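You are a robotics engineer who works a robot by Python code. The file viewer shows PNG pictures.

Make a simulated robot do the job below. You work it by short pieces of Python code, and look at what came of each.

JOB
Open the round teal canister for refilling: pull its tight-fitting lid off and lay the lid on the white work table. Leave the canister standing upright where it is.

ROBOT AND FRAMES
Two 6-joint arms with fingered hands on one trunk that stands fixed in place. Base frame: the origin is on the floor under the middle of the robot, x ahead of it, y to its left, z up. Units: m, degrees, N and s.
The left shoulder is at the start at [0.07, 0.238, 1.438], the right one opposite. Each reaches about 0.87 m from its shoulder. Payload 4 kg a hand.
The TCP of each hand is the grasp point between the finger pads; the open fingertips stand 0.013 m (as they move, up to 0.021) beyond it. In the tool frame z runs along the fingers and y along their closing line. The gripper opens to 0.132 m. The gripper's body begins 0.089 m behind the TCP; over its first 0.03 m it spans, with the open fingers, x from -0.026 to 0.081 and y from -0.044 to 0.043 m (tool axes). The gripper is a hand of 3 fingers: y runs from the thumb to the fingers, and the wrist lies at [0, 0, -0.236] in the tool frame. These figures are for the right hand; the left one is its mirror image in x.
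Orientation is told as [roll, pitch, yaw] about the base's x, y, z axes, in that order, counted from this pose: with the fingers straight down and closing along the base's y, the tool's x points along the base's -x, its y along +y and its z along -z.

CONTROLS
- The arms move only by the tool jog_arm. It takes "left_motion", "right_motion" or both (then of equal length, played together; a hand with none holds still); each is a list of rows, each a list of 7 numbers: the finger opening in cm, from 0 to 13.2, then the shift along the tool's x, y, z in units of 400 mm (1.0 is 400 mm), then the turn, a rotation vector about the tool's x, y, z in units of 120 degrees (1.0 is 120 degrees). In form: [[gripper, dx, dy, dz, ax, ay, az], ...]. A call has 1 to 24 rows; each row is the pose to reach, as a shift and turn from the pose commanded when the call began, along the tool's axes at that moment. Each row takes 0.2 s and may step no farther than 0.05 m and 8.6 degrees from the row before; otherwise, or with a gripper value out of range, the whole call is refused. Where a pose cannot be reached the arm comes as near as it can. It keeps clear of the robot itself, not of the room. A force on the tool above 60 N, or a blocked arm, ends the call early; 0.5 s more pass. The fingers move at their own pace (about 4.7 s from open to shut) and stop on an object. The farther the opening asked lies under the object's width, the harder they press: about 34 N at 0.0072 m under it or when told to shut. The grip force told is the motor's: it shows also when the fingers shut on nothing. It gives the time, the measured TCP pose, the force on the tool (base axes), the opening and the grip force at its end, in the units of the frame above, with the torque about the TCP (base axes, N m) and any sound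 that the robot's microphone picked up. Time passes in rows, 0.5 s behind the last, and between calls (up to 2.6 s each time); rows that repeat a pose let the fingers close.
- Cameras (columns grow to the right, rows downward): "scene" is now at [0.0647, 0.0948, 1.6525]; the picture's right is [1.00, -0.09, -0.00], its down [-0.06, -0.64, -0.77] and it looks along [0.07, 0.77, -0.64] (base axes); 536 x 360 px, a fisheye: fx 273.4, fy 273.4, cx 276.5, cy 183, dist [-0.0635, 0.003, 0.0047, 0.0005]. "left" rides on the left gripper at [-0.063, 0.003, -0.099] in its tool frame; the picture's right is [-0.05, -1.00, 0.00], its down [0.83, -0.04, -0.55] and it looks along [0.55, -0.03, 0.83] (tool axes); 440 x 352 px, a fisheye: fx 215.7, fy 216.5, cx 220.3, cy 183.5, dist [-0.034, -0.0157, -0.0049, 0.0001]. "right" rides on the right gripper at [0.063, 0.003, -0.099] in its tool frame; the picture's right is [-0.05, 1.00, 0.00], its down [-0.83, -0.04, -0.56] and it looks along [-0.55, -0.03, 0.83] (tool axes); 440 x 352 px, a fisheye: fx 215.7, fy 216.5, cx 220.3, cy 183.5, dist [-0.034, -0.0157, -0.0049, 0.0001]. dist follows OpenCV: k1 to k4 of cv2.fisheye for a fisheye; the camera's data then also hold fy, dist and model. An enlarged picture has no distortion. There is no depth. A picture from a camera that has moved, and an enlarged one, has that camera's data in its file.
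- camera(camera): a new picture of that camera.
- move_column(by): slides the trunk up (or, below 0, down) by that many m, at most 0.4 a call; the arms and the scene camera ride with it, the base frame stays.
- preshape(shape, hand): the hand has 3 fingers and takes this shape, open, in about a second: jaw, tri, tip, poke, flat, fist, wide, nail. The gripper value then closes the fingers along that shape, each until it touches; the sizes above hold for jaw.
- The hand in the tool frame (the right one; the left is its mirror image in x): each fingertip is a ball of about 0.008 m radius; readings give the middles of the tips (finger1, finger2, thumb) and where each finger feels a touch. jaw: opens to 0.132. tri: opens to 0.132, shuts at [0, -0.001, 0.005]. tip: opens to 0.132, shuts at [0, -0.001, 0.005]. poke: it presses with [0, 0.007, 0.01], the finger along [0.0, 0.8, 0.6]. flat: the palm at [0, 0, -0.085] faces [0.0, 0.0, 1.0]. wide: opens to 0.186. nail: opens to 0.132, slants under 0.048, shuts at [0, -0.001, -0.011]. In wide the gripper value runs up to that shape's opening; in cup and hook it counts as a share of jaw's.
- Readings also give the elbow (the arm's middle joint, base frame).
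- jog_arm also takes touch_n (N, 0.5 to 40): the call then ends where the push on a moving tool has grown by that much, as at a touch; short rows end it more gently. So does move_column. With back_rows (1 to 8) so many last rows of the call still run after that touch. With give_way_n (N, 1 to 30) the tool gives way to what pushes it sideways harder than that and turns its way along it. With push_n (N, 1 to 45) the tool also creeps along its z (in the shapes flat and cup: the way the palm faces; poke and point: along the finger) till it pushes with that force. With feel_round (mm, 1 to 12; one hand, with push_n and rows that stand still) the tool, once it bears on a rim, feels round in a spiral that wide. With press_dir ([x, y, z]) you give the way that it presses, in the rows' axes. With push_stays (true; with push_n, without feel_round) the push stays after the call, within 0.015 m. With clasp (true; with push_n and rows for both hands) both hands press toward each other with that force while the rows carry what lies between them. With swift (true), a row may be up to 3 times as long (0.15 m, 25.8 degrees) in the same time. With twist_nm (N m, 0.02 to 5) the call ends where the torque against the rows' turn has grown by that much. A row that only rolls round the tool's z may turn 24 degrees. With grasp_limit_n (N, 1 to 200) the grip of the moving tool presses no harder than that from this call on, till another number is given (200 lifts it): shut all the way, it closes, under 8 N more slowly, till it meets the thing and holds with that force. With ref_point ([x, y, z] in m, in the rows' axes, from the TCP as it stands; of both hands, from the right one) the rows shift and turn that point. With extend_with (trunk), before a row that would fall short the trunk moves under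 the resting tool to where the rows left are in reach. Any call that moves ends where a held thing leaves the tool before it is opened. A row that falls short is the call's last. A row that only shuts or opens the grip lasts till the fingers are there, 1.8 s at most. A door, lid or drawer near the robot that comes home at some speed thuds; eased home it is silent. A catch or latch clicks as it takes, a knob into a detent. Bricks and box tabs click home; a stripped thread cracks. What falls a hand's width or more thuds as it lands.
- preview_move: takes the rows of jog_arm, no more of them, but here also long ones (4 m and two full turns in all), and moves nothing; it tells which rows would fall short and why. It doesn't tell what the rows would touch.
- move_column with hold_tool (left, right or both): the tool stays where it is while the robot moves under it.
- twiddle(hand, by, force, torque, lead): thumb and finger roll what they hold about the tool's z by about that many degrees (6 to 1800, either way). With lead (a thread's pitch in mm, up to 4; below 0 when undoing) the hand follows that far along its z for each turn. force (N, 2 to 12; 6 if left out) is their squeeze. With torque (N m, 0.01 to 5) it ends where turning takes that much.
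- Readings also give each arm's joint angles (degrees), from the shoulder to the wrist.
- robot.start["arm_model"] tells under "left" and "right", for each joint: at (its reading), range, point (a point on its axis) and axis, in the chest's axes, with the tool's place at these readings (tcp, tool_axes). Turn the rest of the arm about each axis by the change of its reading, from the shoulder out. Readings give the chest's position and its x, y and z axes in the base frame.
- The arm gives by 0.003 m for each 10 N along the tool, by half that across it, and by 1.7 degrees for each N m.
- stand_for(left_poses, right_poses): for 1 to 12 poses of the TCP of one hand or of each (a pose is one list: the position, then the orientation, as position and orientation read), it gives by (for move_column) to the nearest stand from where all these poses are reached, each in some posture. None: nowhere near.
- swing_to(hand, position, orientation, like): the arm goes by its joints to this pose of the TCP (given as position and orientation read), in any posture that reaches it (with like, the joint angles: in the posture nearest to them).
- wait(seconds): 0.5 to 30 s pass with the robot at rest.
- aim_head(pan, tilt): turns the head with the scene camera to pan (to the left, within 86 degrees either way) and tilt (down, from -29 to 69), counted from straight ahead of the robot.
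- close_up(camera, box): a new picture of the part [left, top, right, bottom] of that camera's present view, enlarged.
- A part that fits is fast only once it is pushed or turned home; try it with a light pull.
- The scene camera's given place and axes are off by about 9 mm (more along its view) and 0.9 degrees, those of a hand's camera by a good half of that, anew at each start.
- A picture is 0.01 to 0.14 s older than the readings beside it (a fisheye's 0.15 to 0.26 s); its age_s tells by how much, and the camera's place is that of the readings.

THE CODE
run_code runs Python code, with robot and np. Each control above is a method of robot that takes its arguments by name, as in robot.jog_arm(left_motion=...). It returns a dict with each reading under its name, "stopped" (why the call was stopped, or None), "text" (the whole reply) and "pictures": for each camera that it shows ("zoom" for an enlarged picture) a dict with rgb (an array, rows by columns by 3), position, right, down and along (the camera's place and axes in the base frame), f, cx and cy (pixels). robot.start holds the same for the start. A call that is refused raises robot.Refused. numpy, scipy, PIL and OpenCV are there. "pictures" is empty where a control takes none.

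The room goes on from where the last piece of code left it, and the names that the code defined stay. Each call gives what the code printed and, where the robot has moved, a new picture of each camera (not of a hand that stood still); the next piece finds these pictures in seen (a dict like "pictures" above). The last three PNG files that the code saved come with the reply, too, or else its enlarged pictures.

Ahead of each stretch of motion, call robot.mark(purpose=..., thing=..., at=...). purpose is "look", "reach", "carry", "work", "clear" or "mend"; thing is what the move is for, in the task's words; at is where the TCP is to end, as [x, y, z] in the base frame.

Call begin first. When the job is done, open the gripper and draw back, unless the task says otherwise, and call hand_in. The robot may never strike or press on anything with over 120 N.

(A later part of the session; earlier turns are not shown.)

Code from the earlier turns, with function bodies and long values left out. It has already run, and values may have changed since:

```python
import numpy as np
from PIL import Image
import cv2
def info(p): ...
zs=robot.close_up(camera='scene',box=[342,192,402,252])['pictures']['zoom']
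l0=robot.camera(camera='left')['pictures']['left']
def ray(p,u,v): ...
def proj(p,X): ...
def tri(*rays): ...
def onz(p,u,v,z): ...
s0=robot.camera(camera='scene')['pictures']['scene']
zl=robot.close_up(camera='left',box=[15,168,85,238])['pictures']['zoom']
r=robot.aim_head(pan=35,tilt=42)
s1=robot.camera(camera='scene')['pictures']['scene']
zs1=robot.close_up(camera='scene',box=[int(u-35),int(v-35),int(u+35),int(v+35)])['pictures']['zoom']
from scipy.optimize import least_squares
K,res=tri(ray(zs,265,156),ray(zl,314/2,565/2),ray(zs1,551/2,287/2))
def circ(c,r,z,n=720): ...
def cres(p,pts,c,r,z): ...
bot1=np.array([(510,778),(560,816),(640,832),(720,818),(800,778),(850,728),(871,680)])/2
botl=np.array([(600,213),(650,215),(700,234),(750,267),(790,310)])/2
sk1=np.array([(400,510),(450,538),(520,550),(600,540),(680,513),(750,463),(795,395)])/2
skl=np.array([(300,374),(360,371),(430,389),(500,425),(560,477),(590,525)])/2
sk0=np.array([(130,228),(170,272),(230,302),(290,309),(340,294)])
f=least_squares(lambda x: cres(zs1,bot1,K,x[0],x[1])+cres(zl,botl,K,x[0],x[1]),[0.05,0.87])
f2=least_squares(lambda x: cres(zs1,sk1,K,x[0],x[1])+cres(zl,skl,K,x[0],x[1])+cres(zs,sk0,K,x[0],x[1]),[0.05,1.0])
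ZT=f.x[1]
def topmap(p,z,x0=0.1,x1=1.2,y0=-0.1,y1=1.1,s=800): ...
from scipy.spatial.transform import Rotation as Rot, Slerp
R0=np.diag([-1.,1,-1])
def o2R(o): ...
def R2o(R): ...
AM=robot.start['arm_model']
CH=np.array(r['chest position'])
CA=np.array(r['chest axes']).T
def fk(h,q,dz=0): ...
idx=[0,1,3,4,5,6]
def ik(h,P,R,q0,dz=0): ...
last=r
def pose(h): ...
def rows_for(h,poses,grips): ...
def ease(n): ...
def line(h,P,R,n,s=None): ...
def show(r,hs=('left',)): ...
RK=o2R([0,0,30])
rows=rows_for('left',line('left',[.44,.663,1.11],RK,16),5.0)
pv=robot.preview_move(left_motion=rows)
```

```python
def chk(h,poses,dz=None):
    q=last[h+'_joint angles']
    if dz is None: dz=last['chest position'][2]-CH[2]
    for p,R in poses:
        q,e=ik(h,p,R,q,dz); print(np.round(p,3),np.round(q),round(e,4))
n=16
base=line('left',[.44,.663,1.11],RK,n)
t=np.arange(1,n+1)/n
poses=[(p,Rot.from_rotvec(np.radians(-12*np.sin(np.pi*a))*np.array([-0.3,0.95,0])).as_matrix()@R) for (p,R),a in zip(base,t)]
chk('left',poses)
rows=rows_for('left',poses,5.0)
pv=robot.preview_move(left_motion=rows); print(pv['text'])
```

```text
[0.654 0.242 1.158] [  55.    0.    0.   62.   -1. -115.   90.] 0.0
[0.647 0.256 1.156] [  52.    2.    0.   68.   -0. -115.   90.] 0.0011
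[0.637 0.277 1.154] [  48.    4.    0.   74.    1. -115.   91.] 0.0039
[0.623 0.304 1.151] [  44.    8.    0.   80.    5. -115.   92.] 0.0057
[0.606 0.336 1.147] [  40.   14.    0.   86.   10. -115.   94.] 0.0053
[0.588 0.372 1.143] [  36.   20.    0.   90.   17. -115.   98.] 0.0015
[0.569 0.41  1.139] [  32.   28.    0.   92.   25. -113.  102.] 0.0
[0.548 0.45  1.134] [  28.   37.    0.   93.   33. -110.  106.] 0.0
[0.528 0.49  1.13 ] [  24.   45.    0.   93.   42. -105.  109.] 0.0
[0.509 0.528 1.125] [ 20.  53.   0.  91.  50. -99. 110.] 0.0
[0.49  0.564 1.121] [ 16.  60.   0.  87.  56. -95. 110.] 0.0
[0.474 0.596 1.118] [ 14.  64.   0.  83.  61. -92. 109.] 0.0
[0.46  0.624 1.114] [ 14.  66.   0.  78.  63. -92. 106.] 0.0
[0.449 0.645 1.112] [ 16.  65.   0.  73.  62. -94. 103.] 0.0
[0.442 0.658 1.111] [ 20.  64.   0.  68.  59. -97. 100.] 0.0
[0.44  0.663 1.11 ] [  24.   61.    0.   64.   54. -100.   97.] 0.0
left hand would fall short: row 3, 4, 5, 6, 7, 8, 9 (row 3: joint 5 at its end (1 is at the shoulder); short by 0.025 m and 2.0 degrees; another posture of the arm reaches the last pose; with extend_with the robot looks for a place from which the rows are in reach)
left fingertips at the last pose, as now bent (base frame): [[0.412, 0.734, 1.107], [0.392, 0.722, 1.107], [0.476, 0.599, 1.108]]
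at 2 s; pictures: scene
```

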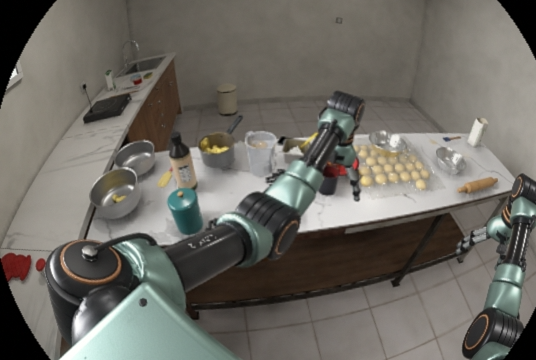

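```python
def jpath(h,P,R,n,q1=None):
    dz=last['chest position'][2]-CH[2]
    q0=np.array(last[h+'_joint angles']); q1,e=ik(h,np.array(P),R,q0 if q1 is None else q1,dz)
    p0,Ra=pose(h); pf,Rf,_=fk(h,q0,dz); dp=p0-pf; dr=Rot.from_matrix(Ra@Rf.T).as_rotvec()
    out=[]
    for a in ease(n):
        p,Rr,_=fk(h,q0+(q1-q0)*a,dz); out.append((p+dp*(1-a),Rot.from_rotvec(dr*(1-a)).as_matrix()@Rr))
    return out
poses=jpath('left',[.44,.663,1.11],RK,17)
for p,R in poses: print(np.round(p,3),np.round(R2o(R)))
rows=rows_for('left',poses,5.0)
pv=robot.preview_move(left_motion=rows); print(pv['text'])
if 'fall short' not in pv['text'] and min(p[2] for p,R in poses)>1.1:
    robot.mark(purpose='reach',thing='lid of the teal canister',at=[.44,.663,1.11])
    last=robot.jog_arm(left_motion=rows); show(last)
```

```text
[0.656 0.242 1.155] [-0.  0.  0.]
[0.653 0.256 1.147] [-1.  0.  1.]
[0.648 0.277 1.135] [-1.  1.  3.]
[0.64  0.305 1.12 ] [-2.  1.  5.]
[0.629 0.338 1.104] [-2.  2.  7.]
[0.614 0.375 1.089] [-3.  3. 10.]
[0.596 0.414 1.077] [-3.  3. 13.]
[0.576 0.454 1.068] [-3.  3. 16.]
[0.553 0.494 1.063] [-3.  3. 18.]
[0.531 0.531 1.063] [-3.  3. 21.]
[0.509 0.565 1.067] [-2.  3. 23.]
[0.489 0.594 1.074] [-2.  2. 25.]
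[0.472 0.619 1.084] [-1.  1. 27.]
[0.458 0.638 1.093] [-1.  1. 28.]
[0.448 0.652 1.102] [-0.  0. 29.]
[0.442 0.66  1.108] [-0.  0. 30.]
[0.44  0.663 1.11 ] [ 0.  0. 30.]
every row is in reach
left fingertips at the last pose, as now bent (base frame): [[0.412, 0.734, 1.107], [0.392, 0.722, 1.107], [0.476, 0.599, 1.108]]
at 2 s; pictures: scene
```

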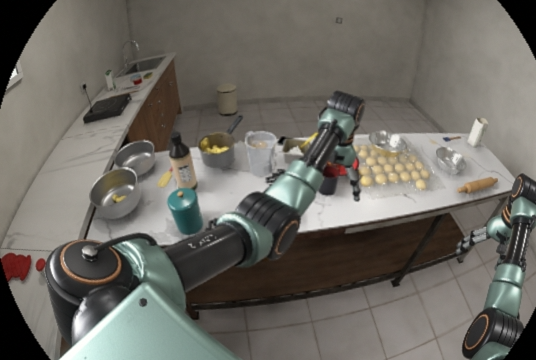

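```python
n=17; e_=ease(n)
p2=[]
for (p,R),a in zip(poses,e_):
    z=1.11+(1.1583-1.11)*(1-a)**4
    p2.append((np.array([p[0],p[1],z]),o2R([0,0,30*a])))
chk('left',p2)
rows=rows_for('left',p2,5.0)
pv=robot.preview_move(left_motion=rows); print(pv['text'])
if 'fall short' not in pv['text']:
    robot.mark(purpose='reach',thing='lid of the teal canister',at=[.44,.663,1.11])
    last=robot.jog_arm(left_motion=rows); show(last)
```

```text
[0.656 0.242 1.156] [  57.    1.    0.   57.    0. -115.   90.] 0.0
[0.653 0.256 1.151] [  56.    2.    0.   58.    1. -114.   90.] 0.0
[0.648 0.277 1.144] [  55.    4.    0.   60.    3. -114.   90.] 0.0
[0.64  0.305 1.136] [  53.    8.    0.   62.    5. -115.   90.] 0.0
[0.629 0.338 1.129] [  51.   12.    0.   64.    8. -115.   90.] 0.0
[0.614 0.375 1.123] [  48.   17.    0.   66.   12. -115.   91.] 0.0
[0.596 0.414 1.118] [  45.   22.    0.   68.   17. -114.   92.] 0.0
[0.576 0.454 1.114] [  42.   28.    0.   70.   22. -114.   93.] 0.0
[0.553 0.494 1.112] [  39.   34.    0.   70.   28. -113.   95.] 0.0
[0.531 0.531 1.111] [  36.   40.    0.   71.   34. -111.   96.] 0.0
[0.509 0.565 1.11 ] [  33.   46.    0.   70.   39. -109.   97.] 0.0
[0.489 0.594 1.11 ] [  31.   51.    0.   69.   44. -106.   97.] 0.0
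[0.472 0.619 1.11 ] [  28.   55.    0.   68.   48. -104.   97.] 0.0
[0.458 0.638 1.11 ] [  26.   58.    0.   66.   51. -103.   97.] 0.0
[0.448 0.652 1.11 ] [  25.   60.    0.   65.   53. -101.   97.] 0.0
[0.442 0.66  1.11 ] [  24.   61.    0.   64.   54. -100.   97.] 0.0
[0.44  0.663 1.11 ] [  24.   61.    0.   64.   54. -100.   97.] 0.0
every row is in reach
left fingertips at the last pose, as now bent (base frame): [[0.412, 0.734, 1.107], [0.392, 0.722, 1.107], [0.476, 0.599, 1.108]]
stopped: None
clock: 6.0
left_position: [0.4393, 0.663, 1.1127]
left_orientation: [-0.1, 0.1, 29.9]
left_wrist_force: [-0.7, 0.0, 0.3]
left_moment: [0.0, -0.02, 0.01]
left_grip_width: 0.0499
left_grip_force: 0.0
left_shape: jaw
left_fingertips: [[-0.0127, 0.0336, 0.0068], [0.0124, 0.0331, 0.0061], [0.0003, -0.0332, 0.0045]]
left_joint angles: [22.4, 62.7, 0.0, 65.5, 56.6, -99.7, 97.9]
left_elbow: [0.1537, 0.5205, 1.3154]
left joints allow a turn about the tool's z of: [270.0, -70.0]
chest position: [0.0048, 0.0015, 1.4377]
at 6 s; pictures: scene, left
```

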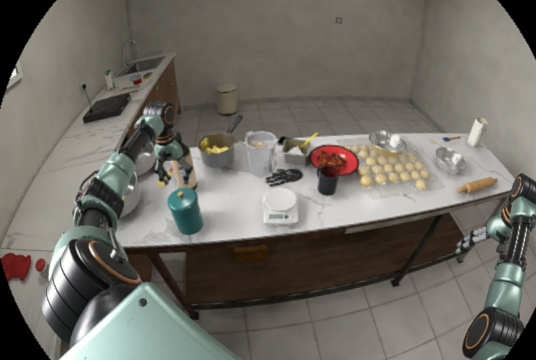

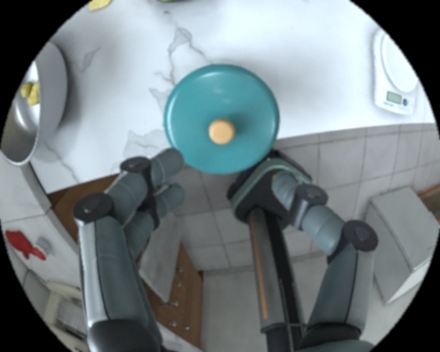

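```python
l2=seen['left']; s2=seen['scene']
zl2=robot.close_up(camera='left',box=[145,55,305,215])['pictures']['zoom']
Image.fromarray(zl2['rgb']).resize((880,880),Image.LANCZOS).save('a.png')
zs2=robot.close_up(camera='scene',box=[145,160,225,240])['pictures']['zoom']
p,R=pose('left'); tips=np.array(last['left_fingertips'])@R.T+p
def ov(z,pts,name,s=2,curves=()):
    im=cv2.resize(z['rgb'],None,fx=s,fy=s,interpolation=cv2.INTER_CUBIC).copy()
    for u,v in (proj(z,pts) if len(pts) else []): cv2.drawMarker(im,(int((u+.5)*s),int((v+.5)*s)),(255,0,0),0,12,1)
    for c in curves: cv2.polylines(im,[((proj(z,c)+.5)*s).astype(np.int32)],False,(255,255,0),1)
    Image.fromarray(im).save(name)
ov(zl2,np.r_[tips,[K]],'a.png'); ov(zs2,np.r_[tips,[K]],'b.png')
print(info(zl2))
Image.fromarray(topmap(s2,0.875)).save('c.png')
```

```text
{'position': array([0.4928, 0.6987, 1.211 ]), 'right': array([ 0.5425, -0.84  ,  0.0014]), 'down': array([-0.6986, -0.4503,  0.5561]), 'along': array([-0.4665, -0.3027, -0.8311]), 'f': 477.0, 'cx': 205.1, 'cy': 360.2, 'age_s': 0.215}
at 6 s; pictures: a.png, b.png, c.png
```

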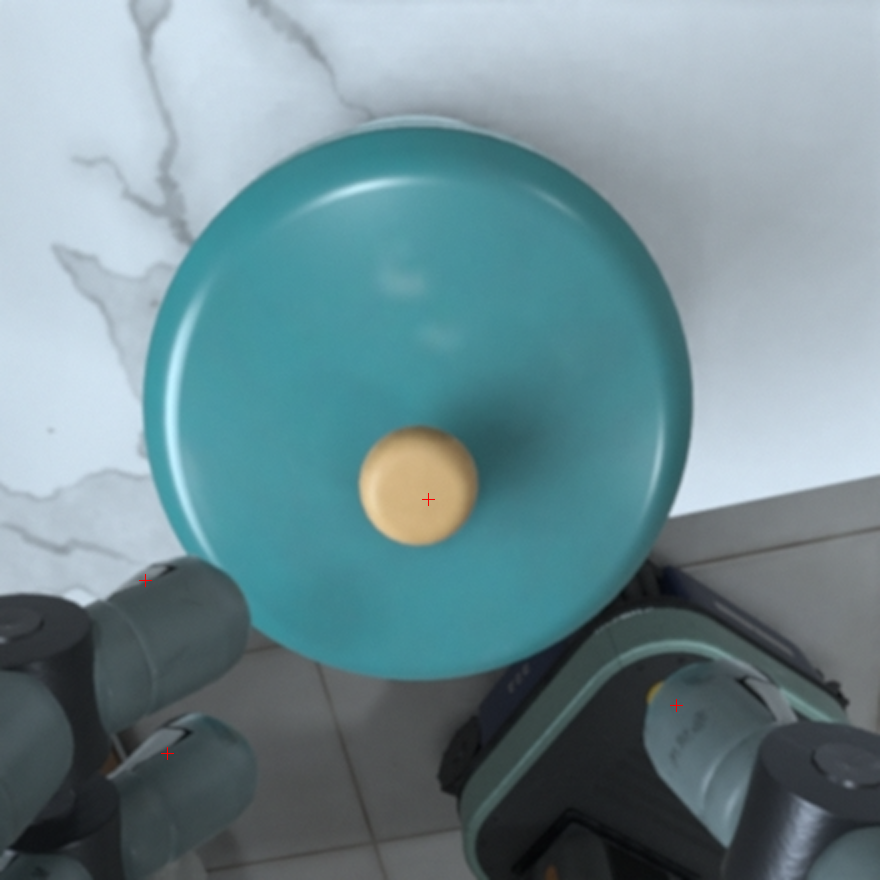

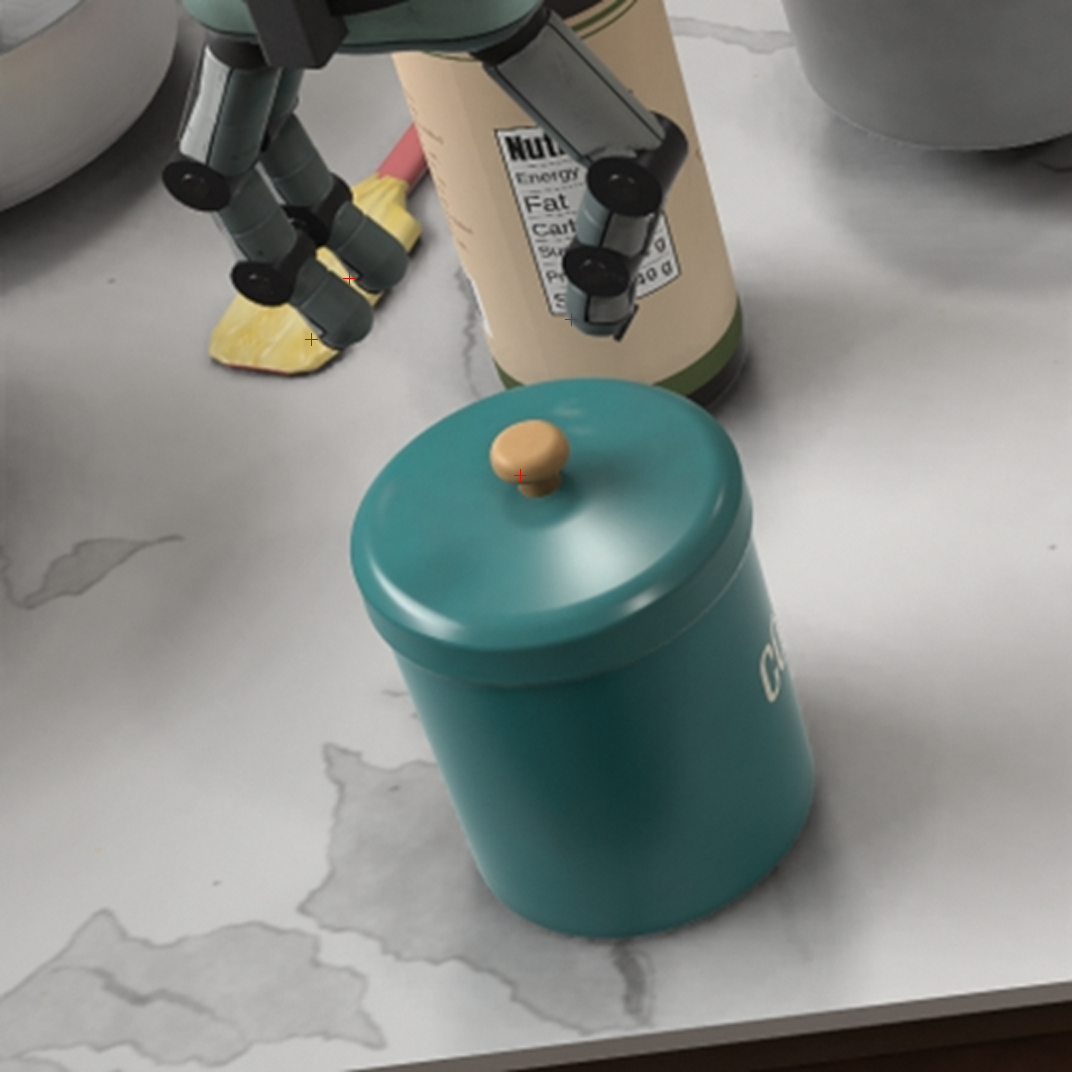

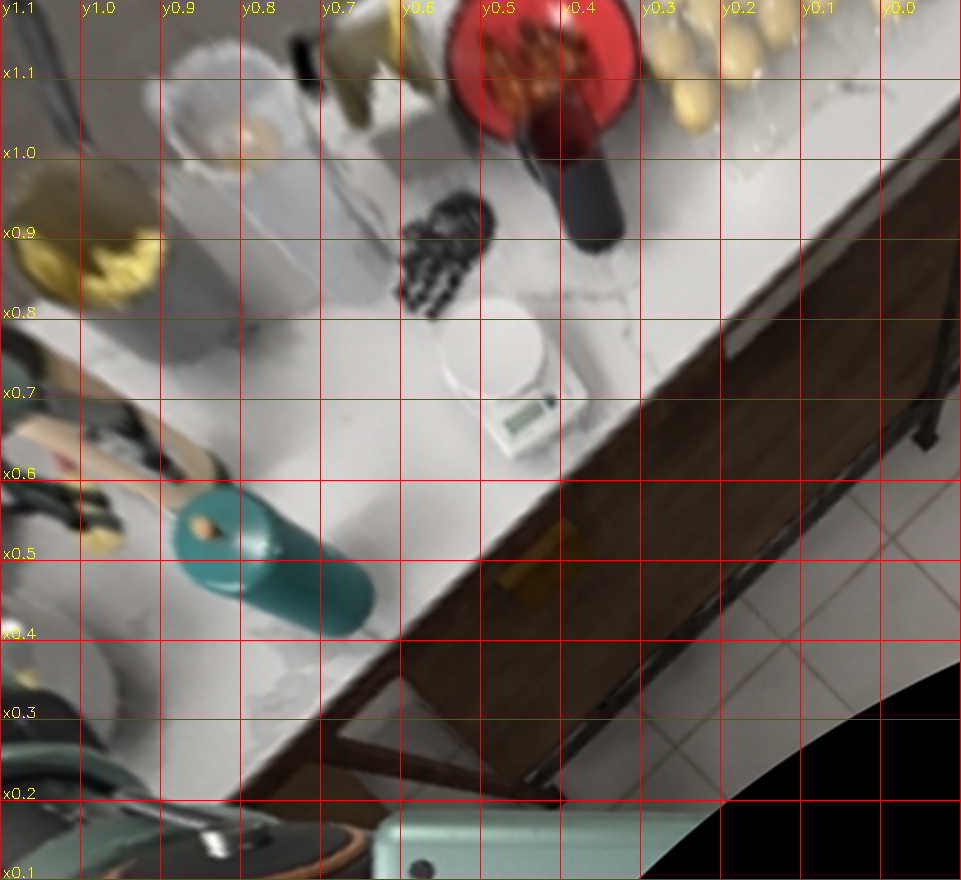

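```python
def corr(p,x):
    A=np.stack([p['right'],p['down'],p['along']],1); q=dict(p)
    q['position']=np.array(p['position'])+A@x[:3]; B=A@Rot.from_rotvec(x[3:6]).as_matrix()
    q['right'],q['down'],q['along']=B.T; return q
h=lambda u,v,s=2:(u/s-.5,v/s-.5)
st=robot.start; tips0=np.array(st['left_fingertips'])@o2R(st['left_orientation']).T+st['left_position']
tips2=tips.copy()
known=[('l',zl2,tips2[0],h(193,614),4),('l',zl2,tips2[1],h(205,765),4),('l',zl2,tips2[2],h(707,725),4),
('s',zs2,tips2[0],h(380,264),2),('s',zs2,tips2[1],h(345,322),2),('s',zs2,tips2[2],h(600,305),2),
('l',l0,tips0[0],h(318,478,3),2),('l',l0,tips0[2],h(1025,557,3),2),('s',s1,tips0[2],h(1070,594,3),1),('s',s0,tips0[2],h(1516,920,3),1)]
obs=[('s',zs,0,(265,157),2),('s',zs1,0,h(551,287),1.5),('s',zs2,0,h(530,452),1.5),('l',zl,0,h(314,565),2),('l',zl2,0,h(419,486),1.5),
('s',zs1,1,h(325,617),2),('s',zs2,1,h(326,745),2),('l',zl2,1,h(53,246),1.5),
('s',zs1,2,h(200,771),1.5),('s',zs2,2,h(216,883),1.5),('l',zl2,2,h(51,430),1),
('s',zs1,3,h(388,557),2),('s',zs2,3,h(382,692),2),('l',zl2,3,h(72,159),1.5)]
def F(x):
    c={'l':x[:6],'s':x[6:12]}; P=x[12:].reshape(-1,3); o=[]
    for k,p,X,uv,s in known: o+=list((proj(corr(p,c[k]),X)[0]-uv)/s)
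    for k,p,i,uv,s in obs: o+=list((proj(corr(p,c[k]),P[i])[0]-uv)/s)
    o+=list(x[:3]/[.003,.003,.004])+list(x[3:6]/np.radians(.4))+list(x[6:9]/[.005,.005,.008])+list(x[9:12]/np.radians(.6))
    return np.array(o)
b=least_squares(F,np.r_[np.zeros(12),K,[.42,.73,.88],[.37,.7,.88],[.44,.73,.88]],x_scale=0.01)
XL,XS=b.x[:6],b.x[6:12]
sd=np.sqrt(np.diag(np.linalg.inv(b.jac.T@b.jac)))
print(np.round(XL,4),np.round(XS,4)); print(np.round(b.x[12:].reshape(-1,3),4),np.round(sd[12:15],4)); print(np.round(b.fun,1))
K=b.x[12:15]
c1,c2,cl,c0,cl2=corr(zs1,XS),corr(zs2,XS),corr(zl,XL),corr(zs,XS),corr(zl2,XL)
f=least_squares(lambda x: cres(c1,bot1-.5,K,x[0],x[1])+cres(cl,botl-.5,K,x[0],x[1]),[0.05,0.87]);print('bottom',f.x,np.round(f.fun,4))
f2=least_squares(lambda x: cres(c1,sk1-.5,K,x[0],x[1])+cres(cl,skl-.5,K,x[0],x[1])+cres(c0,sk0,K,x[0],x[1]),[0.05,1.0]);print('skirt',f2.x,np.round(f2.fun,4))
print('knob d',120/2/477*((K-cl2['position'])@cl2['along']))
ov(c1,[K+[0,0,d] for d in (0,-.01,-.02)],'a.png',curves=[circ(K,*f.x),circ(K,*f2.x)])
ov(cl,[K+[0,0,d] for d in (0,-.01,-.02)],'b.png',curves=[circ(K,*f.x),circ(K,*f2.x)])
```

```text
[-0.0042 -0.0026 -0.0026  0.0001 -0.0021  0.002 ] [ 0.0002  0.0008 -0.0134  0.0022 -0.0032 -0.0163]
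[[0.4429 0.6698 1.0426]
 [0.3985 0.7747 0.8832]
 [0.3436 0.7546 0.8839]
 [0.4236 0.7786 0.8836]] [0.0006 0.0007 0.001 ]
[-0.7 -1.1 -0.   0.9 -0.3  0.   0.4 -0.4 -0.3 -0.1 -0.2  0.1  0.4 -0.5
 -0.3  0.7  0.4  0.6  0.2  0.5  0.1 -0.6 -0.4  0.7  0.7 -0.2  0.   0.3
  0.1 -0.1 -0.8  0.3  0.5 -0.4  0.3 -0.1 -0.6  0.7  0.8 -0.8 -0.1  0.
 -0.6  0.4  0.7 -0.4  0.  -0.  -1.4 -0.9 -0.7  0.  -0.3  0.3  0.   0.2
 -1.7  0.2 -0.3 -1.6]
bottom [0.05168473 0.88409033] [-0.0004 -0.0013 -0.0015 -0.0016 -0.0005  0.0006  0.0011  0.0008  0.001
  0.     -0.0003  0.002 ]
skirt [0.05303083 1.00230131] [ 0.0004 -0.0004 -0.001  -0.0019 -0.001  -0.0004  0.001   0.001   0.0026
  0.0025  0.0004 -0.0022 -0.0006  0.0001 -0.0007 -0.0002  0.      0.0002]
knob d 0.021958483027677854
at 6 s; pictures: a.png, b.png
```

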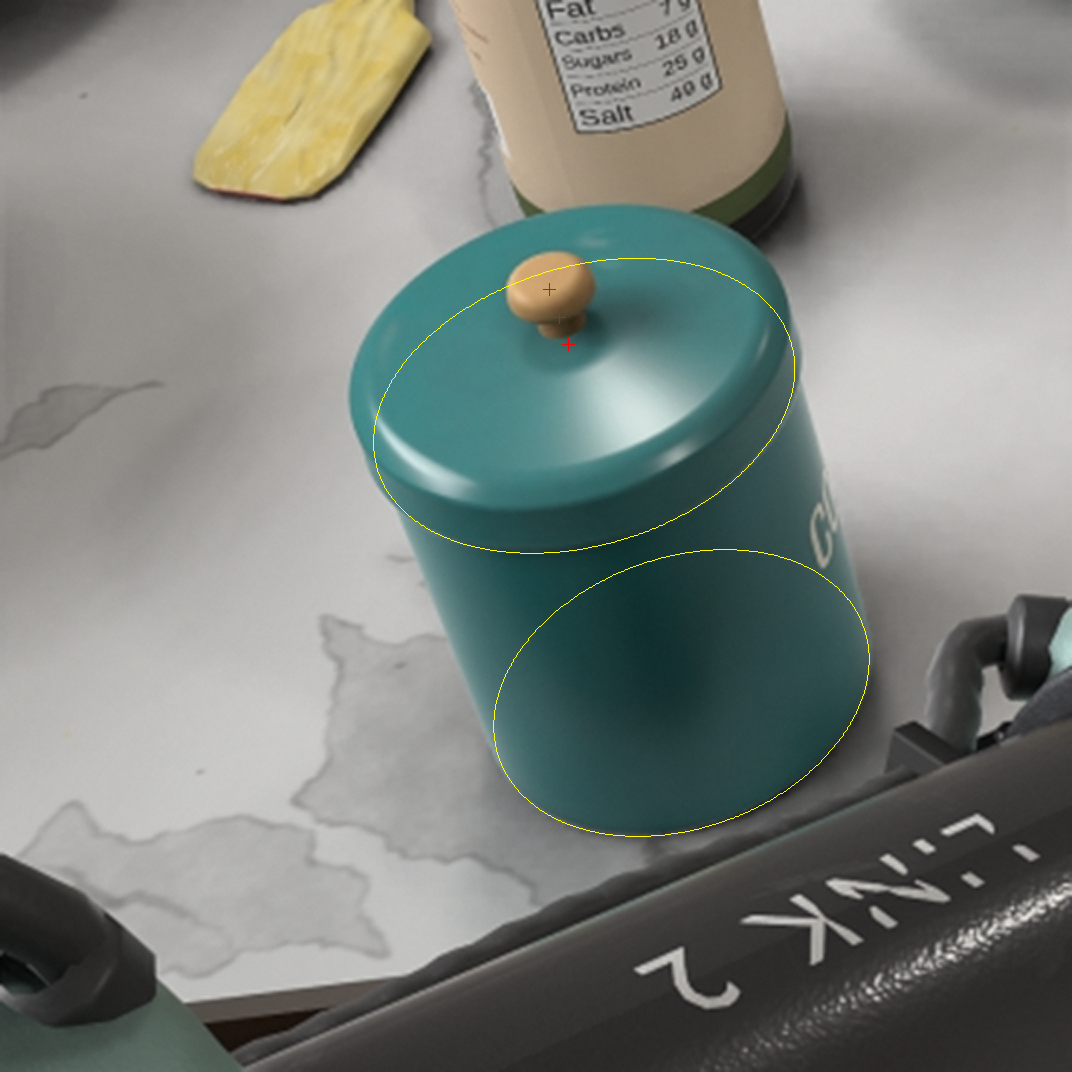

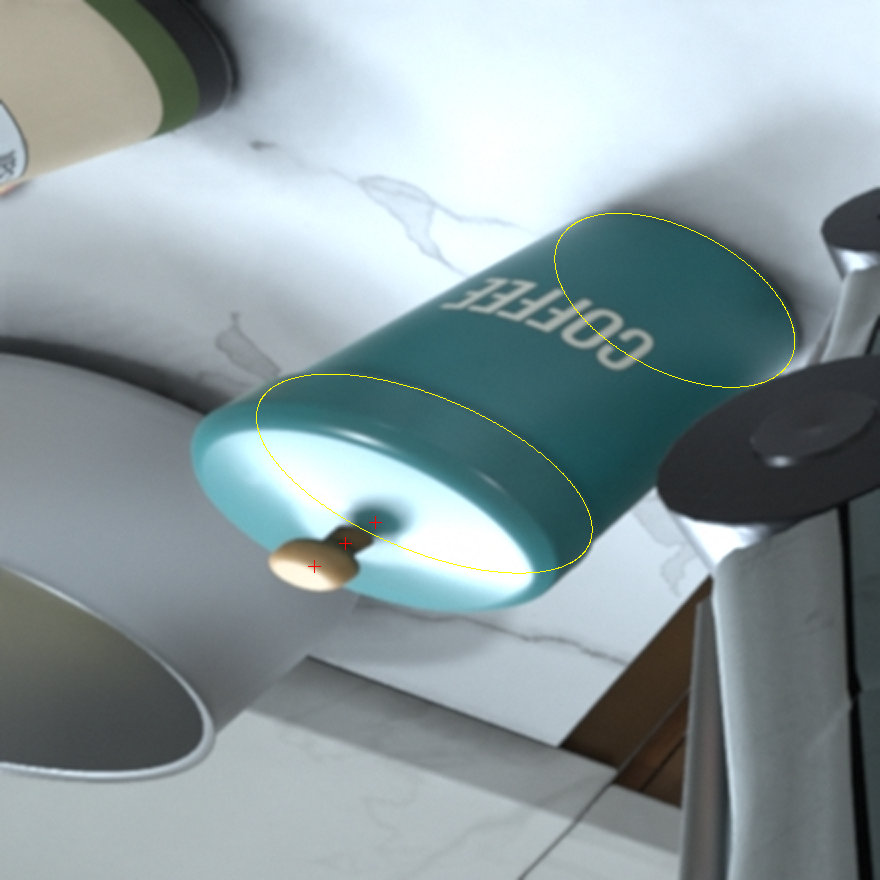

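```python
ZT=0.884
G=K-0.002*RK[:,1]; G[2]=1.046
robot.mark(purpose='reach',thing='knob of the canister lid',at=[float(x) for x in G])
last=robot.jog_arm(left_motion=rows_for('left',line('left',G,RK,7),3.4),touch_n=4); show(last)
z=robot.close_up(camera='scene',box=[145,160,225,240])['pictures']['zoom']; zpre=z
ov(corr(z,XS),[K],'a.png')
z=robot.close_up(camera='left',box=[145,100,305,260])['pictures']['zoom']
ov(corr(z,XL),[K],'b.png')
```

```text
stopped: None
clock: 9.3
left_position: [0.4438, 0.6678, 1.0442]
left_orientation: [-0.2, 0.1, 29.9]
left_wrist_force: [-0.3, -0.5, 0.3]
left_moment: [0.02, 0.04, 0.0]
left_grip_width: 0.0346
left_grip_force: 0.0
left_shape: jaw
left_fingertips: [[-0.0127, 0.0251, 0.0055], [0.0125, 0.0246, 0.0047], [0.0, -0.026, 0.0049]]
left_joint angles: [23.6, 56.0, 0.0, 56.7, 49.7, -93.0, 92.7]
left_elbow: [0.1684, 0.5024, 1.287]
left joints allow a turn about the tool's z of: [260.0, -80.0]
chest position: [0.0052, 0.0015, 1.4377]
at 9 s; pictures: scene, left, a.png, b.png
```

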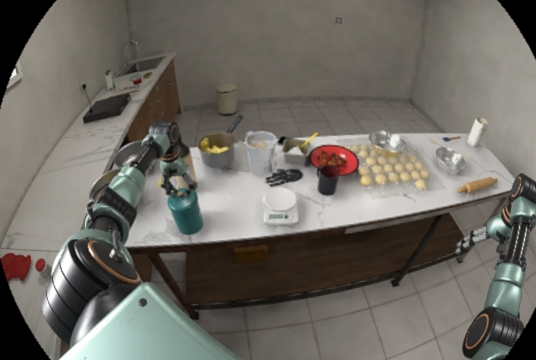

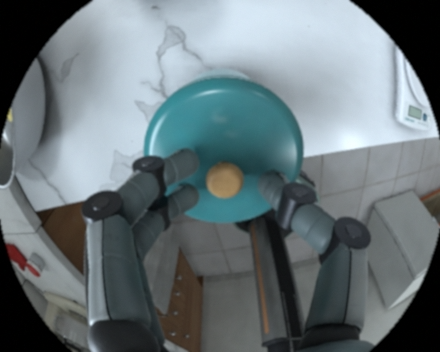

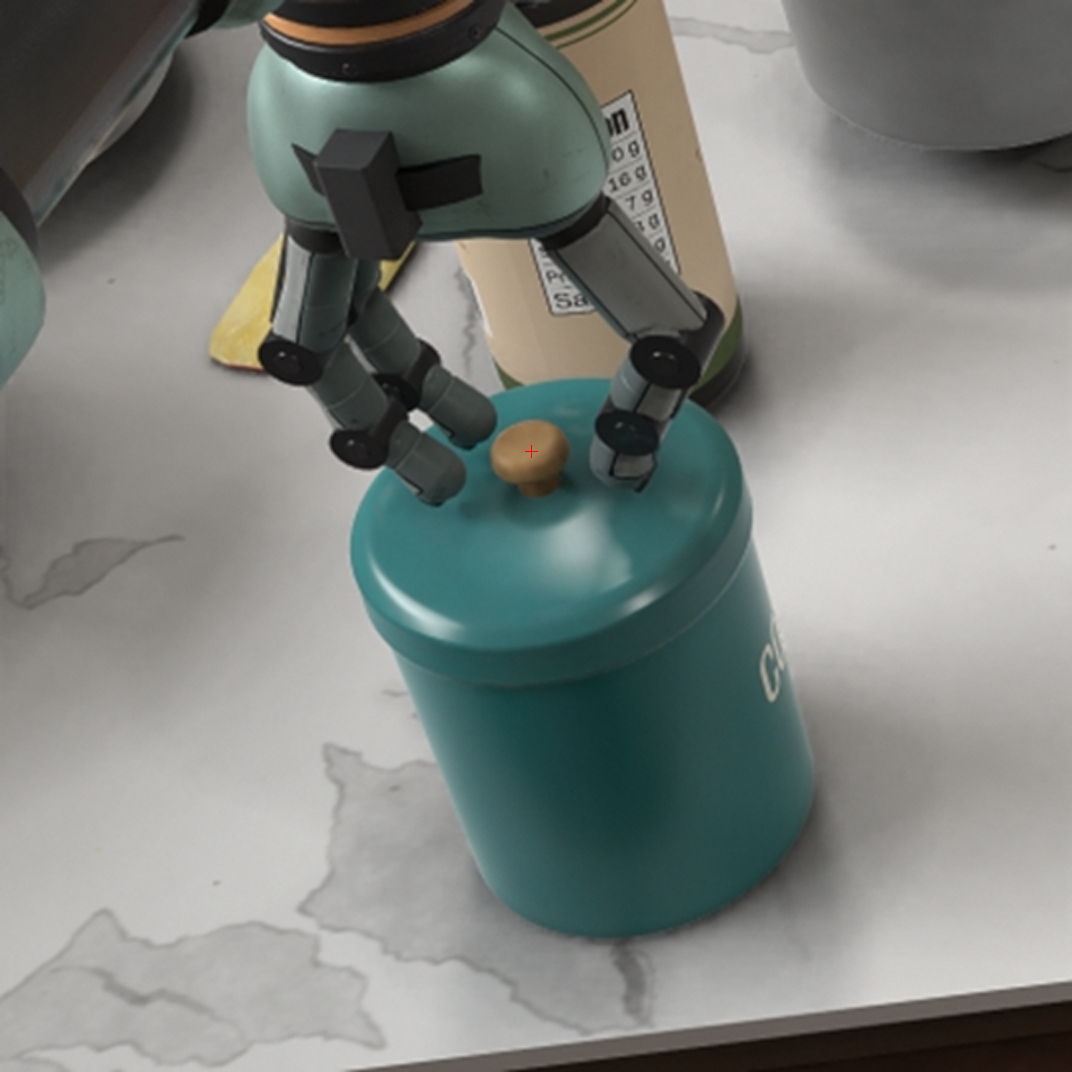

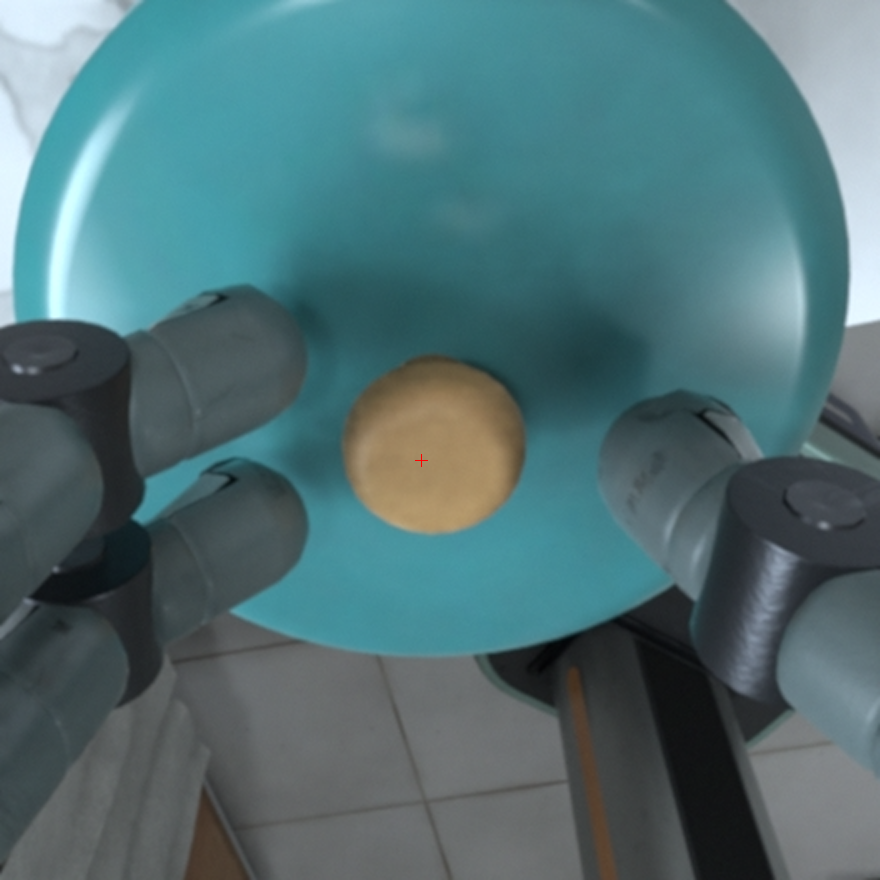

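```python
robot.mark(purpose='reach',thing='knob of the canister lid',at=last['left_position'])
last=robot.jog_arm(left_motion=[[0,0,0,0,0,0,0]]*2,grasp_limit_n=25); show(last)
z=robot.close_up(camera='scene',box=[145,160,225,240])['pictures']['zoom']
ov(corr(z,XS),[K],'a.png')
z=robot.close_up(camera='left',box=[145,100,305,260])['pictures']['zoom']
ov(corr(z,XL),[K],'b.png')
```

```text
stopped: None
clock: 11.0
left_position: [0.4435, 0.668, 1.0445]
left_orientation: [-0.1, 0.1, 29.9]
left_wrist_force: [-0.9, 0.1, 0.5]
left_mean force: [-0.17, 0.28, 0.05]
left_moment: [0.02, 0.01, 0.0]
left_grip_width: 0.0132
left_grip_force: 17.4
left_shape: jaw
left_fingertips: [[-0.0122, 0.0136, 0.0052], [0.0125, 0.0119, 0.0051], [0.0001, -0.0144, 0.003]]
left_touch: [[-0.0082, 0.0104, 0.0064], [0.0071, 0.0093, 0.0063], [-0.0002, -0.0074, 0.0047]]
left_joint angles: [23.6, 56.0, 0.0, 56.7, 49.7, -93.0, 92.8]
left_elbow: [0.1693, 0.5037, 1.2823]
left joints allow a turn about the tool's z of: [260.0, -80.0]
chest position: [0.0049, 0.0015, 1.4377]
at 11 s; pictures: scene, left, a.png, b.png
```

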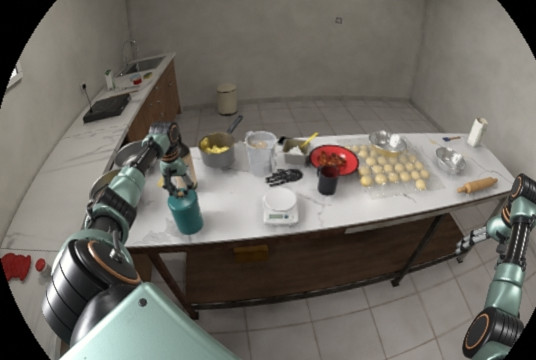

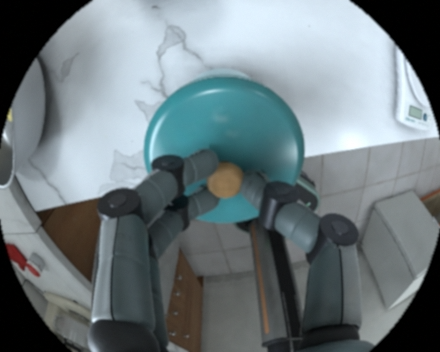

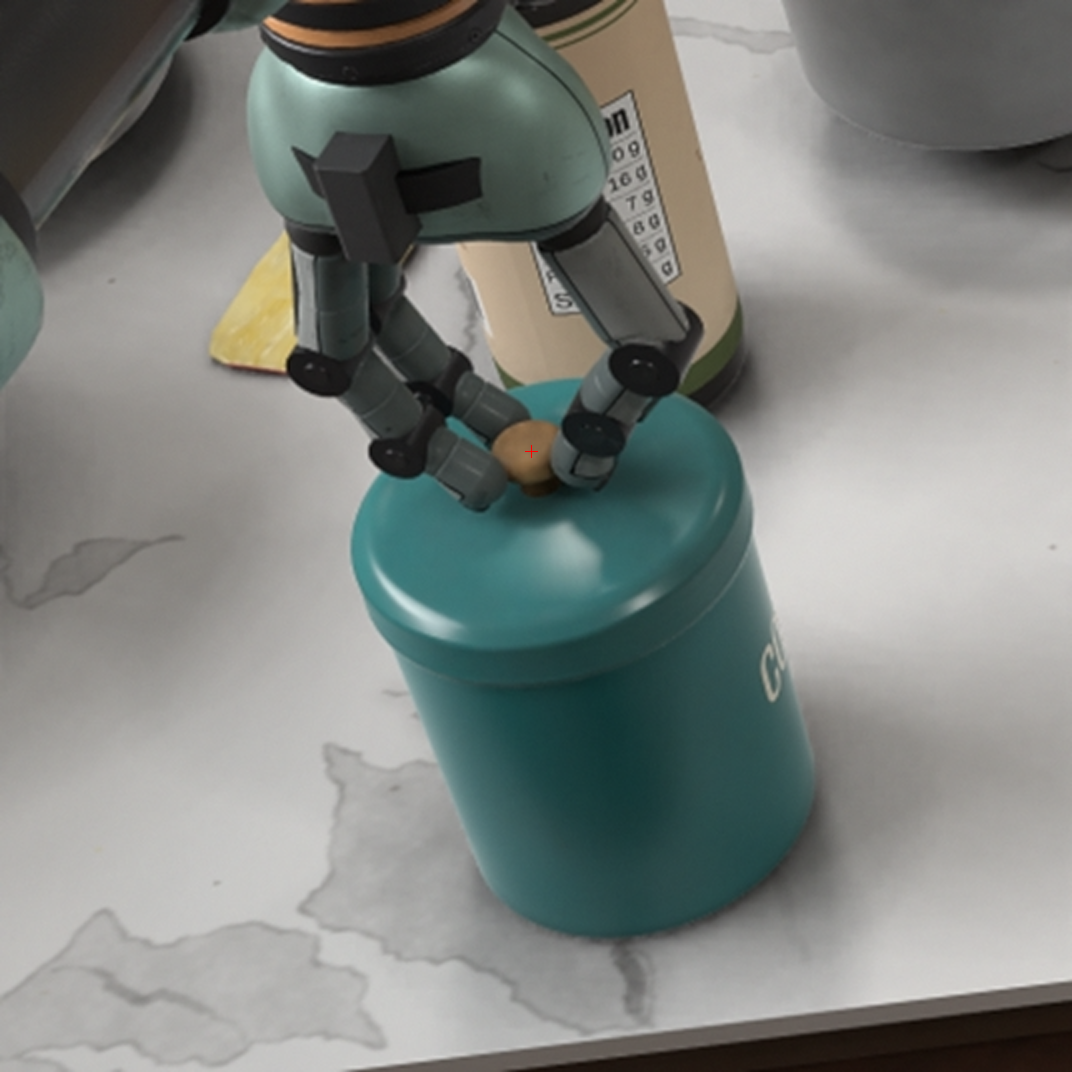

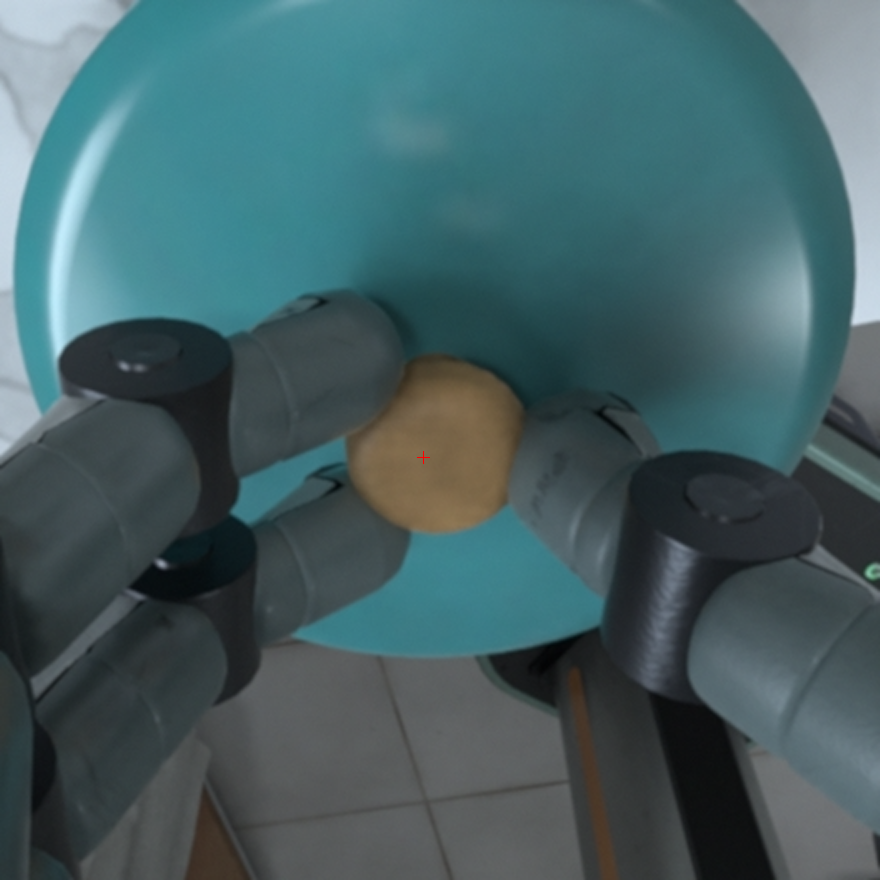

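```python
p,R=pose('left'); T=p+[0,0,0.012]
robot.mark(purpose='work',thing='lid of the teal canister',at=[float(x) for x in T])
ps=line('left',T,R,5); ps+=[ps[-1]]*2
last=robot.jog_arm(left_motion=rows_for('left',ps,0)); show(last)
z=robot.close_up(camera='scene',box=[145,160,225,240])['pictures']['zoom']
ov(corr(z,XS),[K],'a.png',curves=[circ(K,.0517,ZT)])
```

```text
stopped: None
clock: 12.5
left_position: [0.4421, 0.6684, 1.0563]
left_orientation: [-0.1, 0.1, 29.9]
left_wrist_force: [0.1, 0.4, -0.6]
left_mean force: [0.12, -0.01, -0.58]
left_moment: [-0.02, 0.0, -0.04]
left_grip_width: 0.0128
left_grip_force: 17.6
left_shape: jaw
left_fingertips: [[-0.0122, 0.0136, 0.0052], [0.0125, 0.0119, 0.0051], [0.0001, -0.0144, 0.003]]
left_touch: [[-0.0085, 0.01, 0.0077], [0.0076, 0.0083, 0.0061], [0.0003, -0.0079, 0.0059]]
left_joint angles: [23.3, 57.2, 0.0, 58.2, 50.9, -94.2, 93.5]
left_elbow: [0.1661, 0.509, 1.2912]
left joints allow a turn about the tool's z of: [260.0, -70.0]
chest position: [0.0051, 0.0016, 1.4377]
heard: pop
at 13 s; pictures: scene, left, a.png
```

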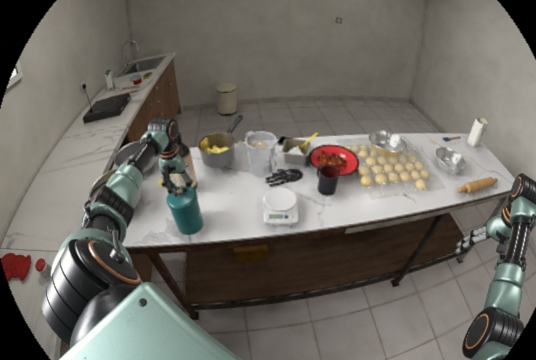

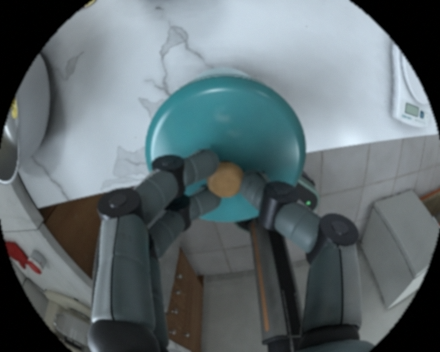

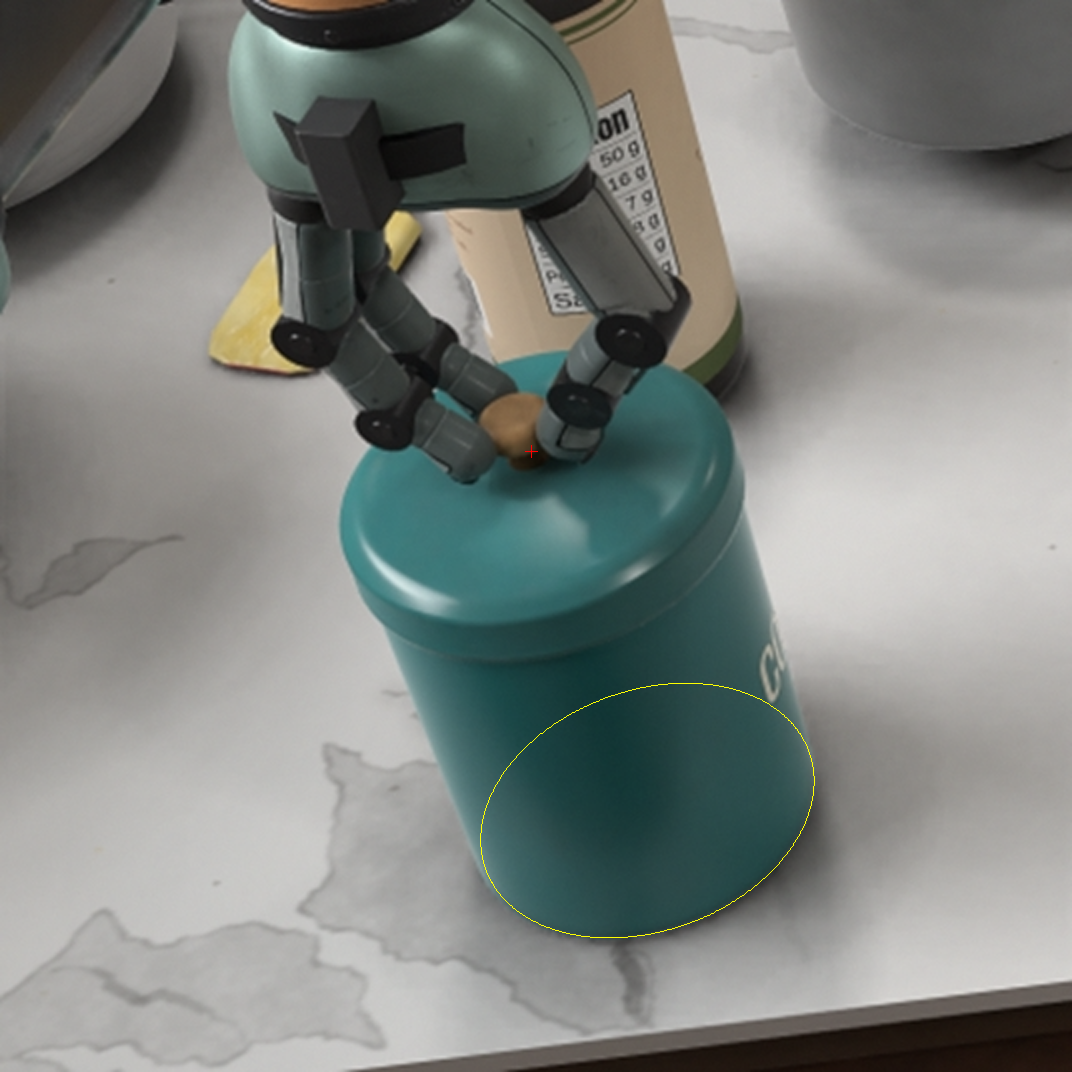

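```python
D=np.array([0.562,0.572])
cs=corr(s2,XS)
im=topmap(cs,ZT); cv2.circle(im,(int((1.1-D[1])*800),int((1.2-D[0])*800)),int(.055*800),(0,0,255),2); Image.fromarray(im).save('a.png')
p,R=pose('left')
ps=[(p+[0,0,d],R) for d in (0.004,0.013,0.024,0.033)]
zz=[1.094,1.096,1.096,1.095,1.093,1.089,1.082,1.075]
for a,z_ in zip(ease(8),zz):
    xy=p[:2]+(D-p[:2])*a; ps.append((np.array([xy[0],xy[1],z_]),R))
chk('left',ps)
print(ik('left',np.array([*D,0.92]),R,last['left_joint angles'],-0.12))
rows=rows_for('left',ps,0)
print(robot.preview_move(left_motion=rows)['text'])
```

```text
[0.442 0.668 1.06 ] [ 25.  57.   0.  57.  50. -95.  93.] 0.0
[0.442 0.668 1.069] [ 25.  57.   0.  58.  50. -96.  93.] 0.0
[0.442 0.668 1.08 ] [ 25.  58.   0.  59.  51. -97.  94.] 0.0
[0.442 0.668 1.089] [ 25.  59.   0.  60.  51. -98.  94.] 0.0
[0.447 0.664 1.094] [ 27.  58.   0.  60.  50. -99.  95.] 0.0
[0.461 0.653 1.096] [  29.   56.    0.   60.   47. -100.   95.] 0.0
[0.48  0.638 1.096] [  33.   52.    0.   59.   42. -102.   95.] 0.0
[0.502 0.62  1.095] [  37.   48.    0.   57.   37. -103.   96.] 0.0
[0.524 0.603 1.093] [  41.   44.    0.   54.   32. -103.   96.] 0.0
[0.543 0.587 1.089] [  45.   40.    0.   51.   28. -102.   95.] 0.0
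[0.557 0.576 1.082] [  47.   38.    0.   48.   25. -101.   95.] 0.0
[0.562 0.572 1.075] [ 48.  37.   0.  46.  24. -99.  95.] 0.0
(array([ 47.37183744,  35.45067193,   0.        ,  41.17056641,
        23.29257875, -94.04903048,  93.95919736]), np.float64(3.387246013401153e-16))
every row is in reach
left fingertips at the last pose, as now bent (base frame): [[0.567, 0.591, 1.07], [0.547, 0.577, 1.07], [0.571, 0.561, 1.072]]
at 13 s; pictures: scene, a.png
```

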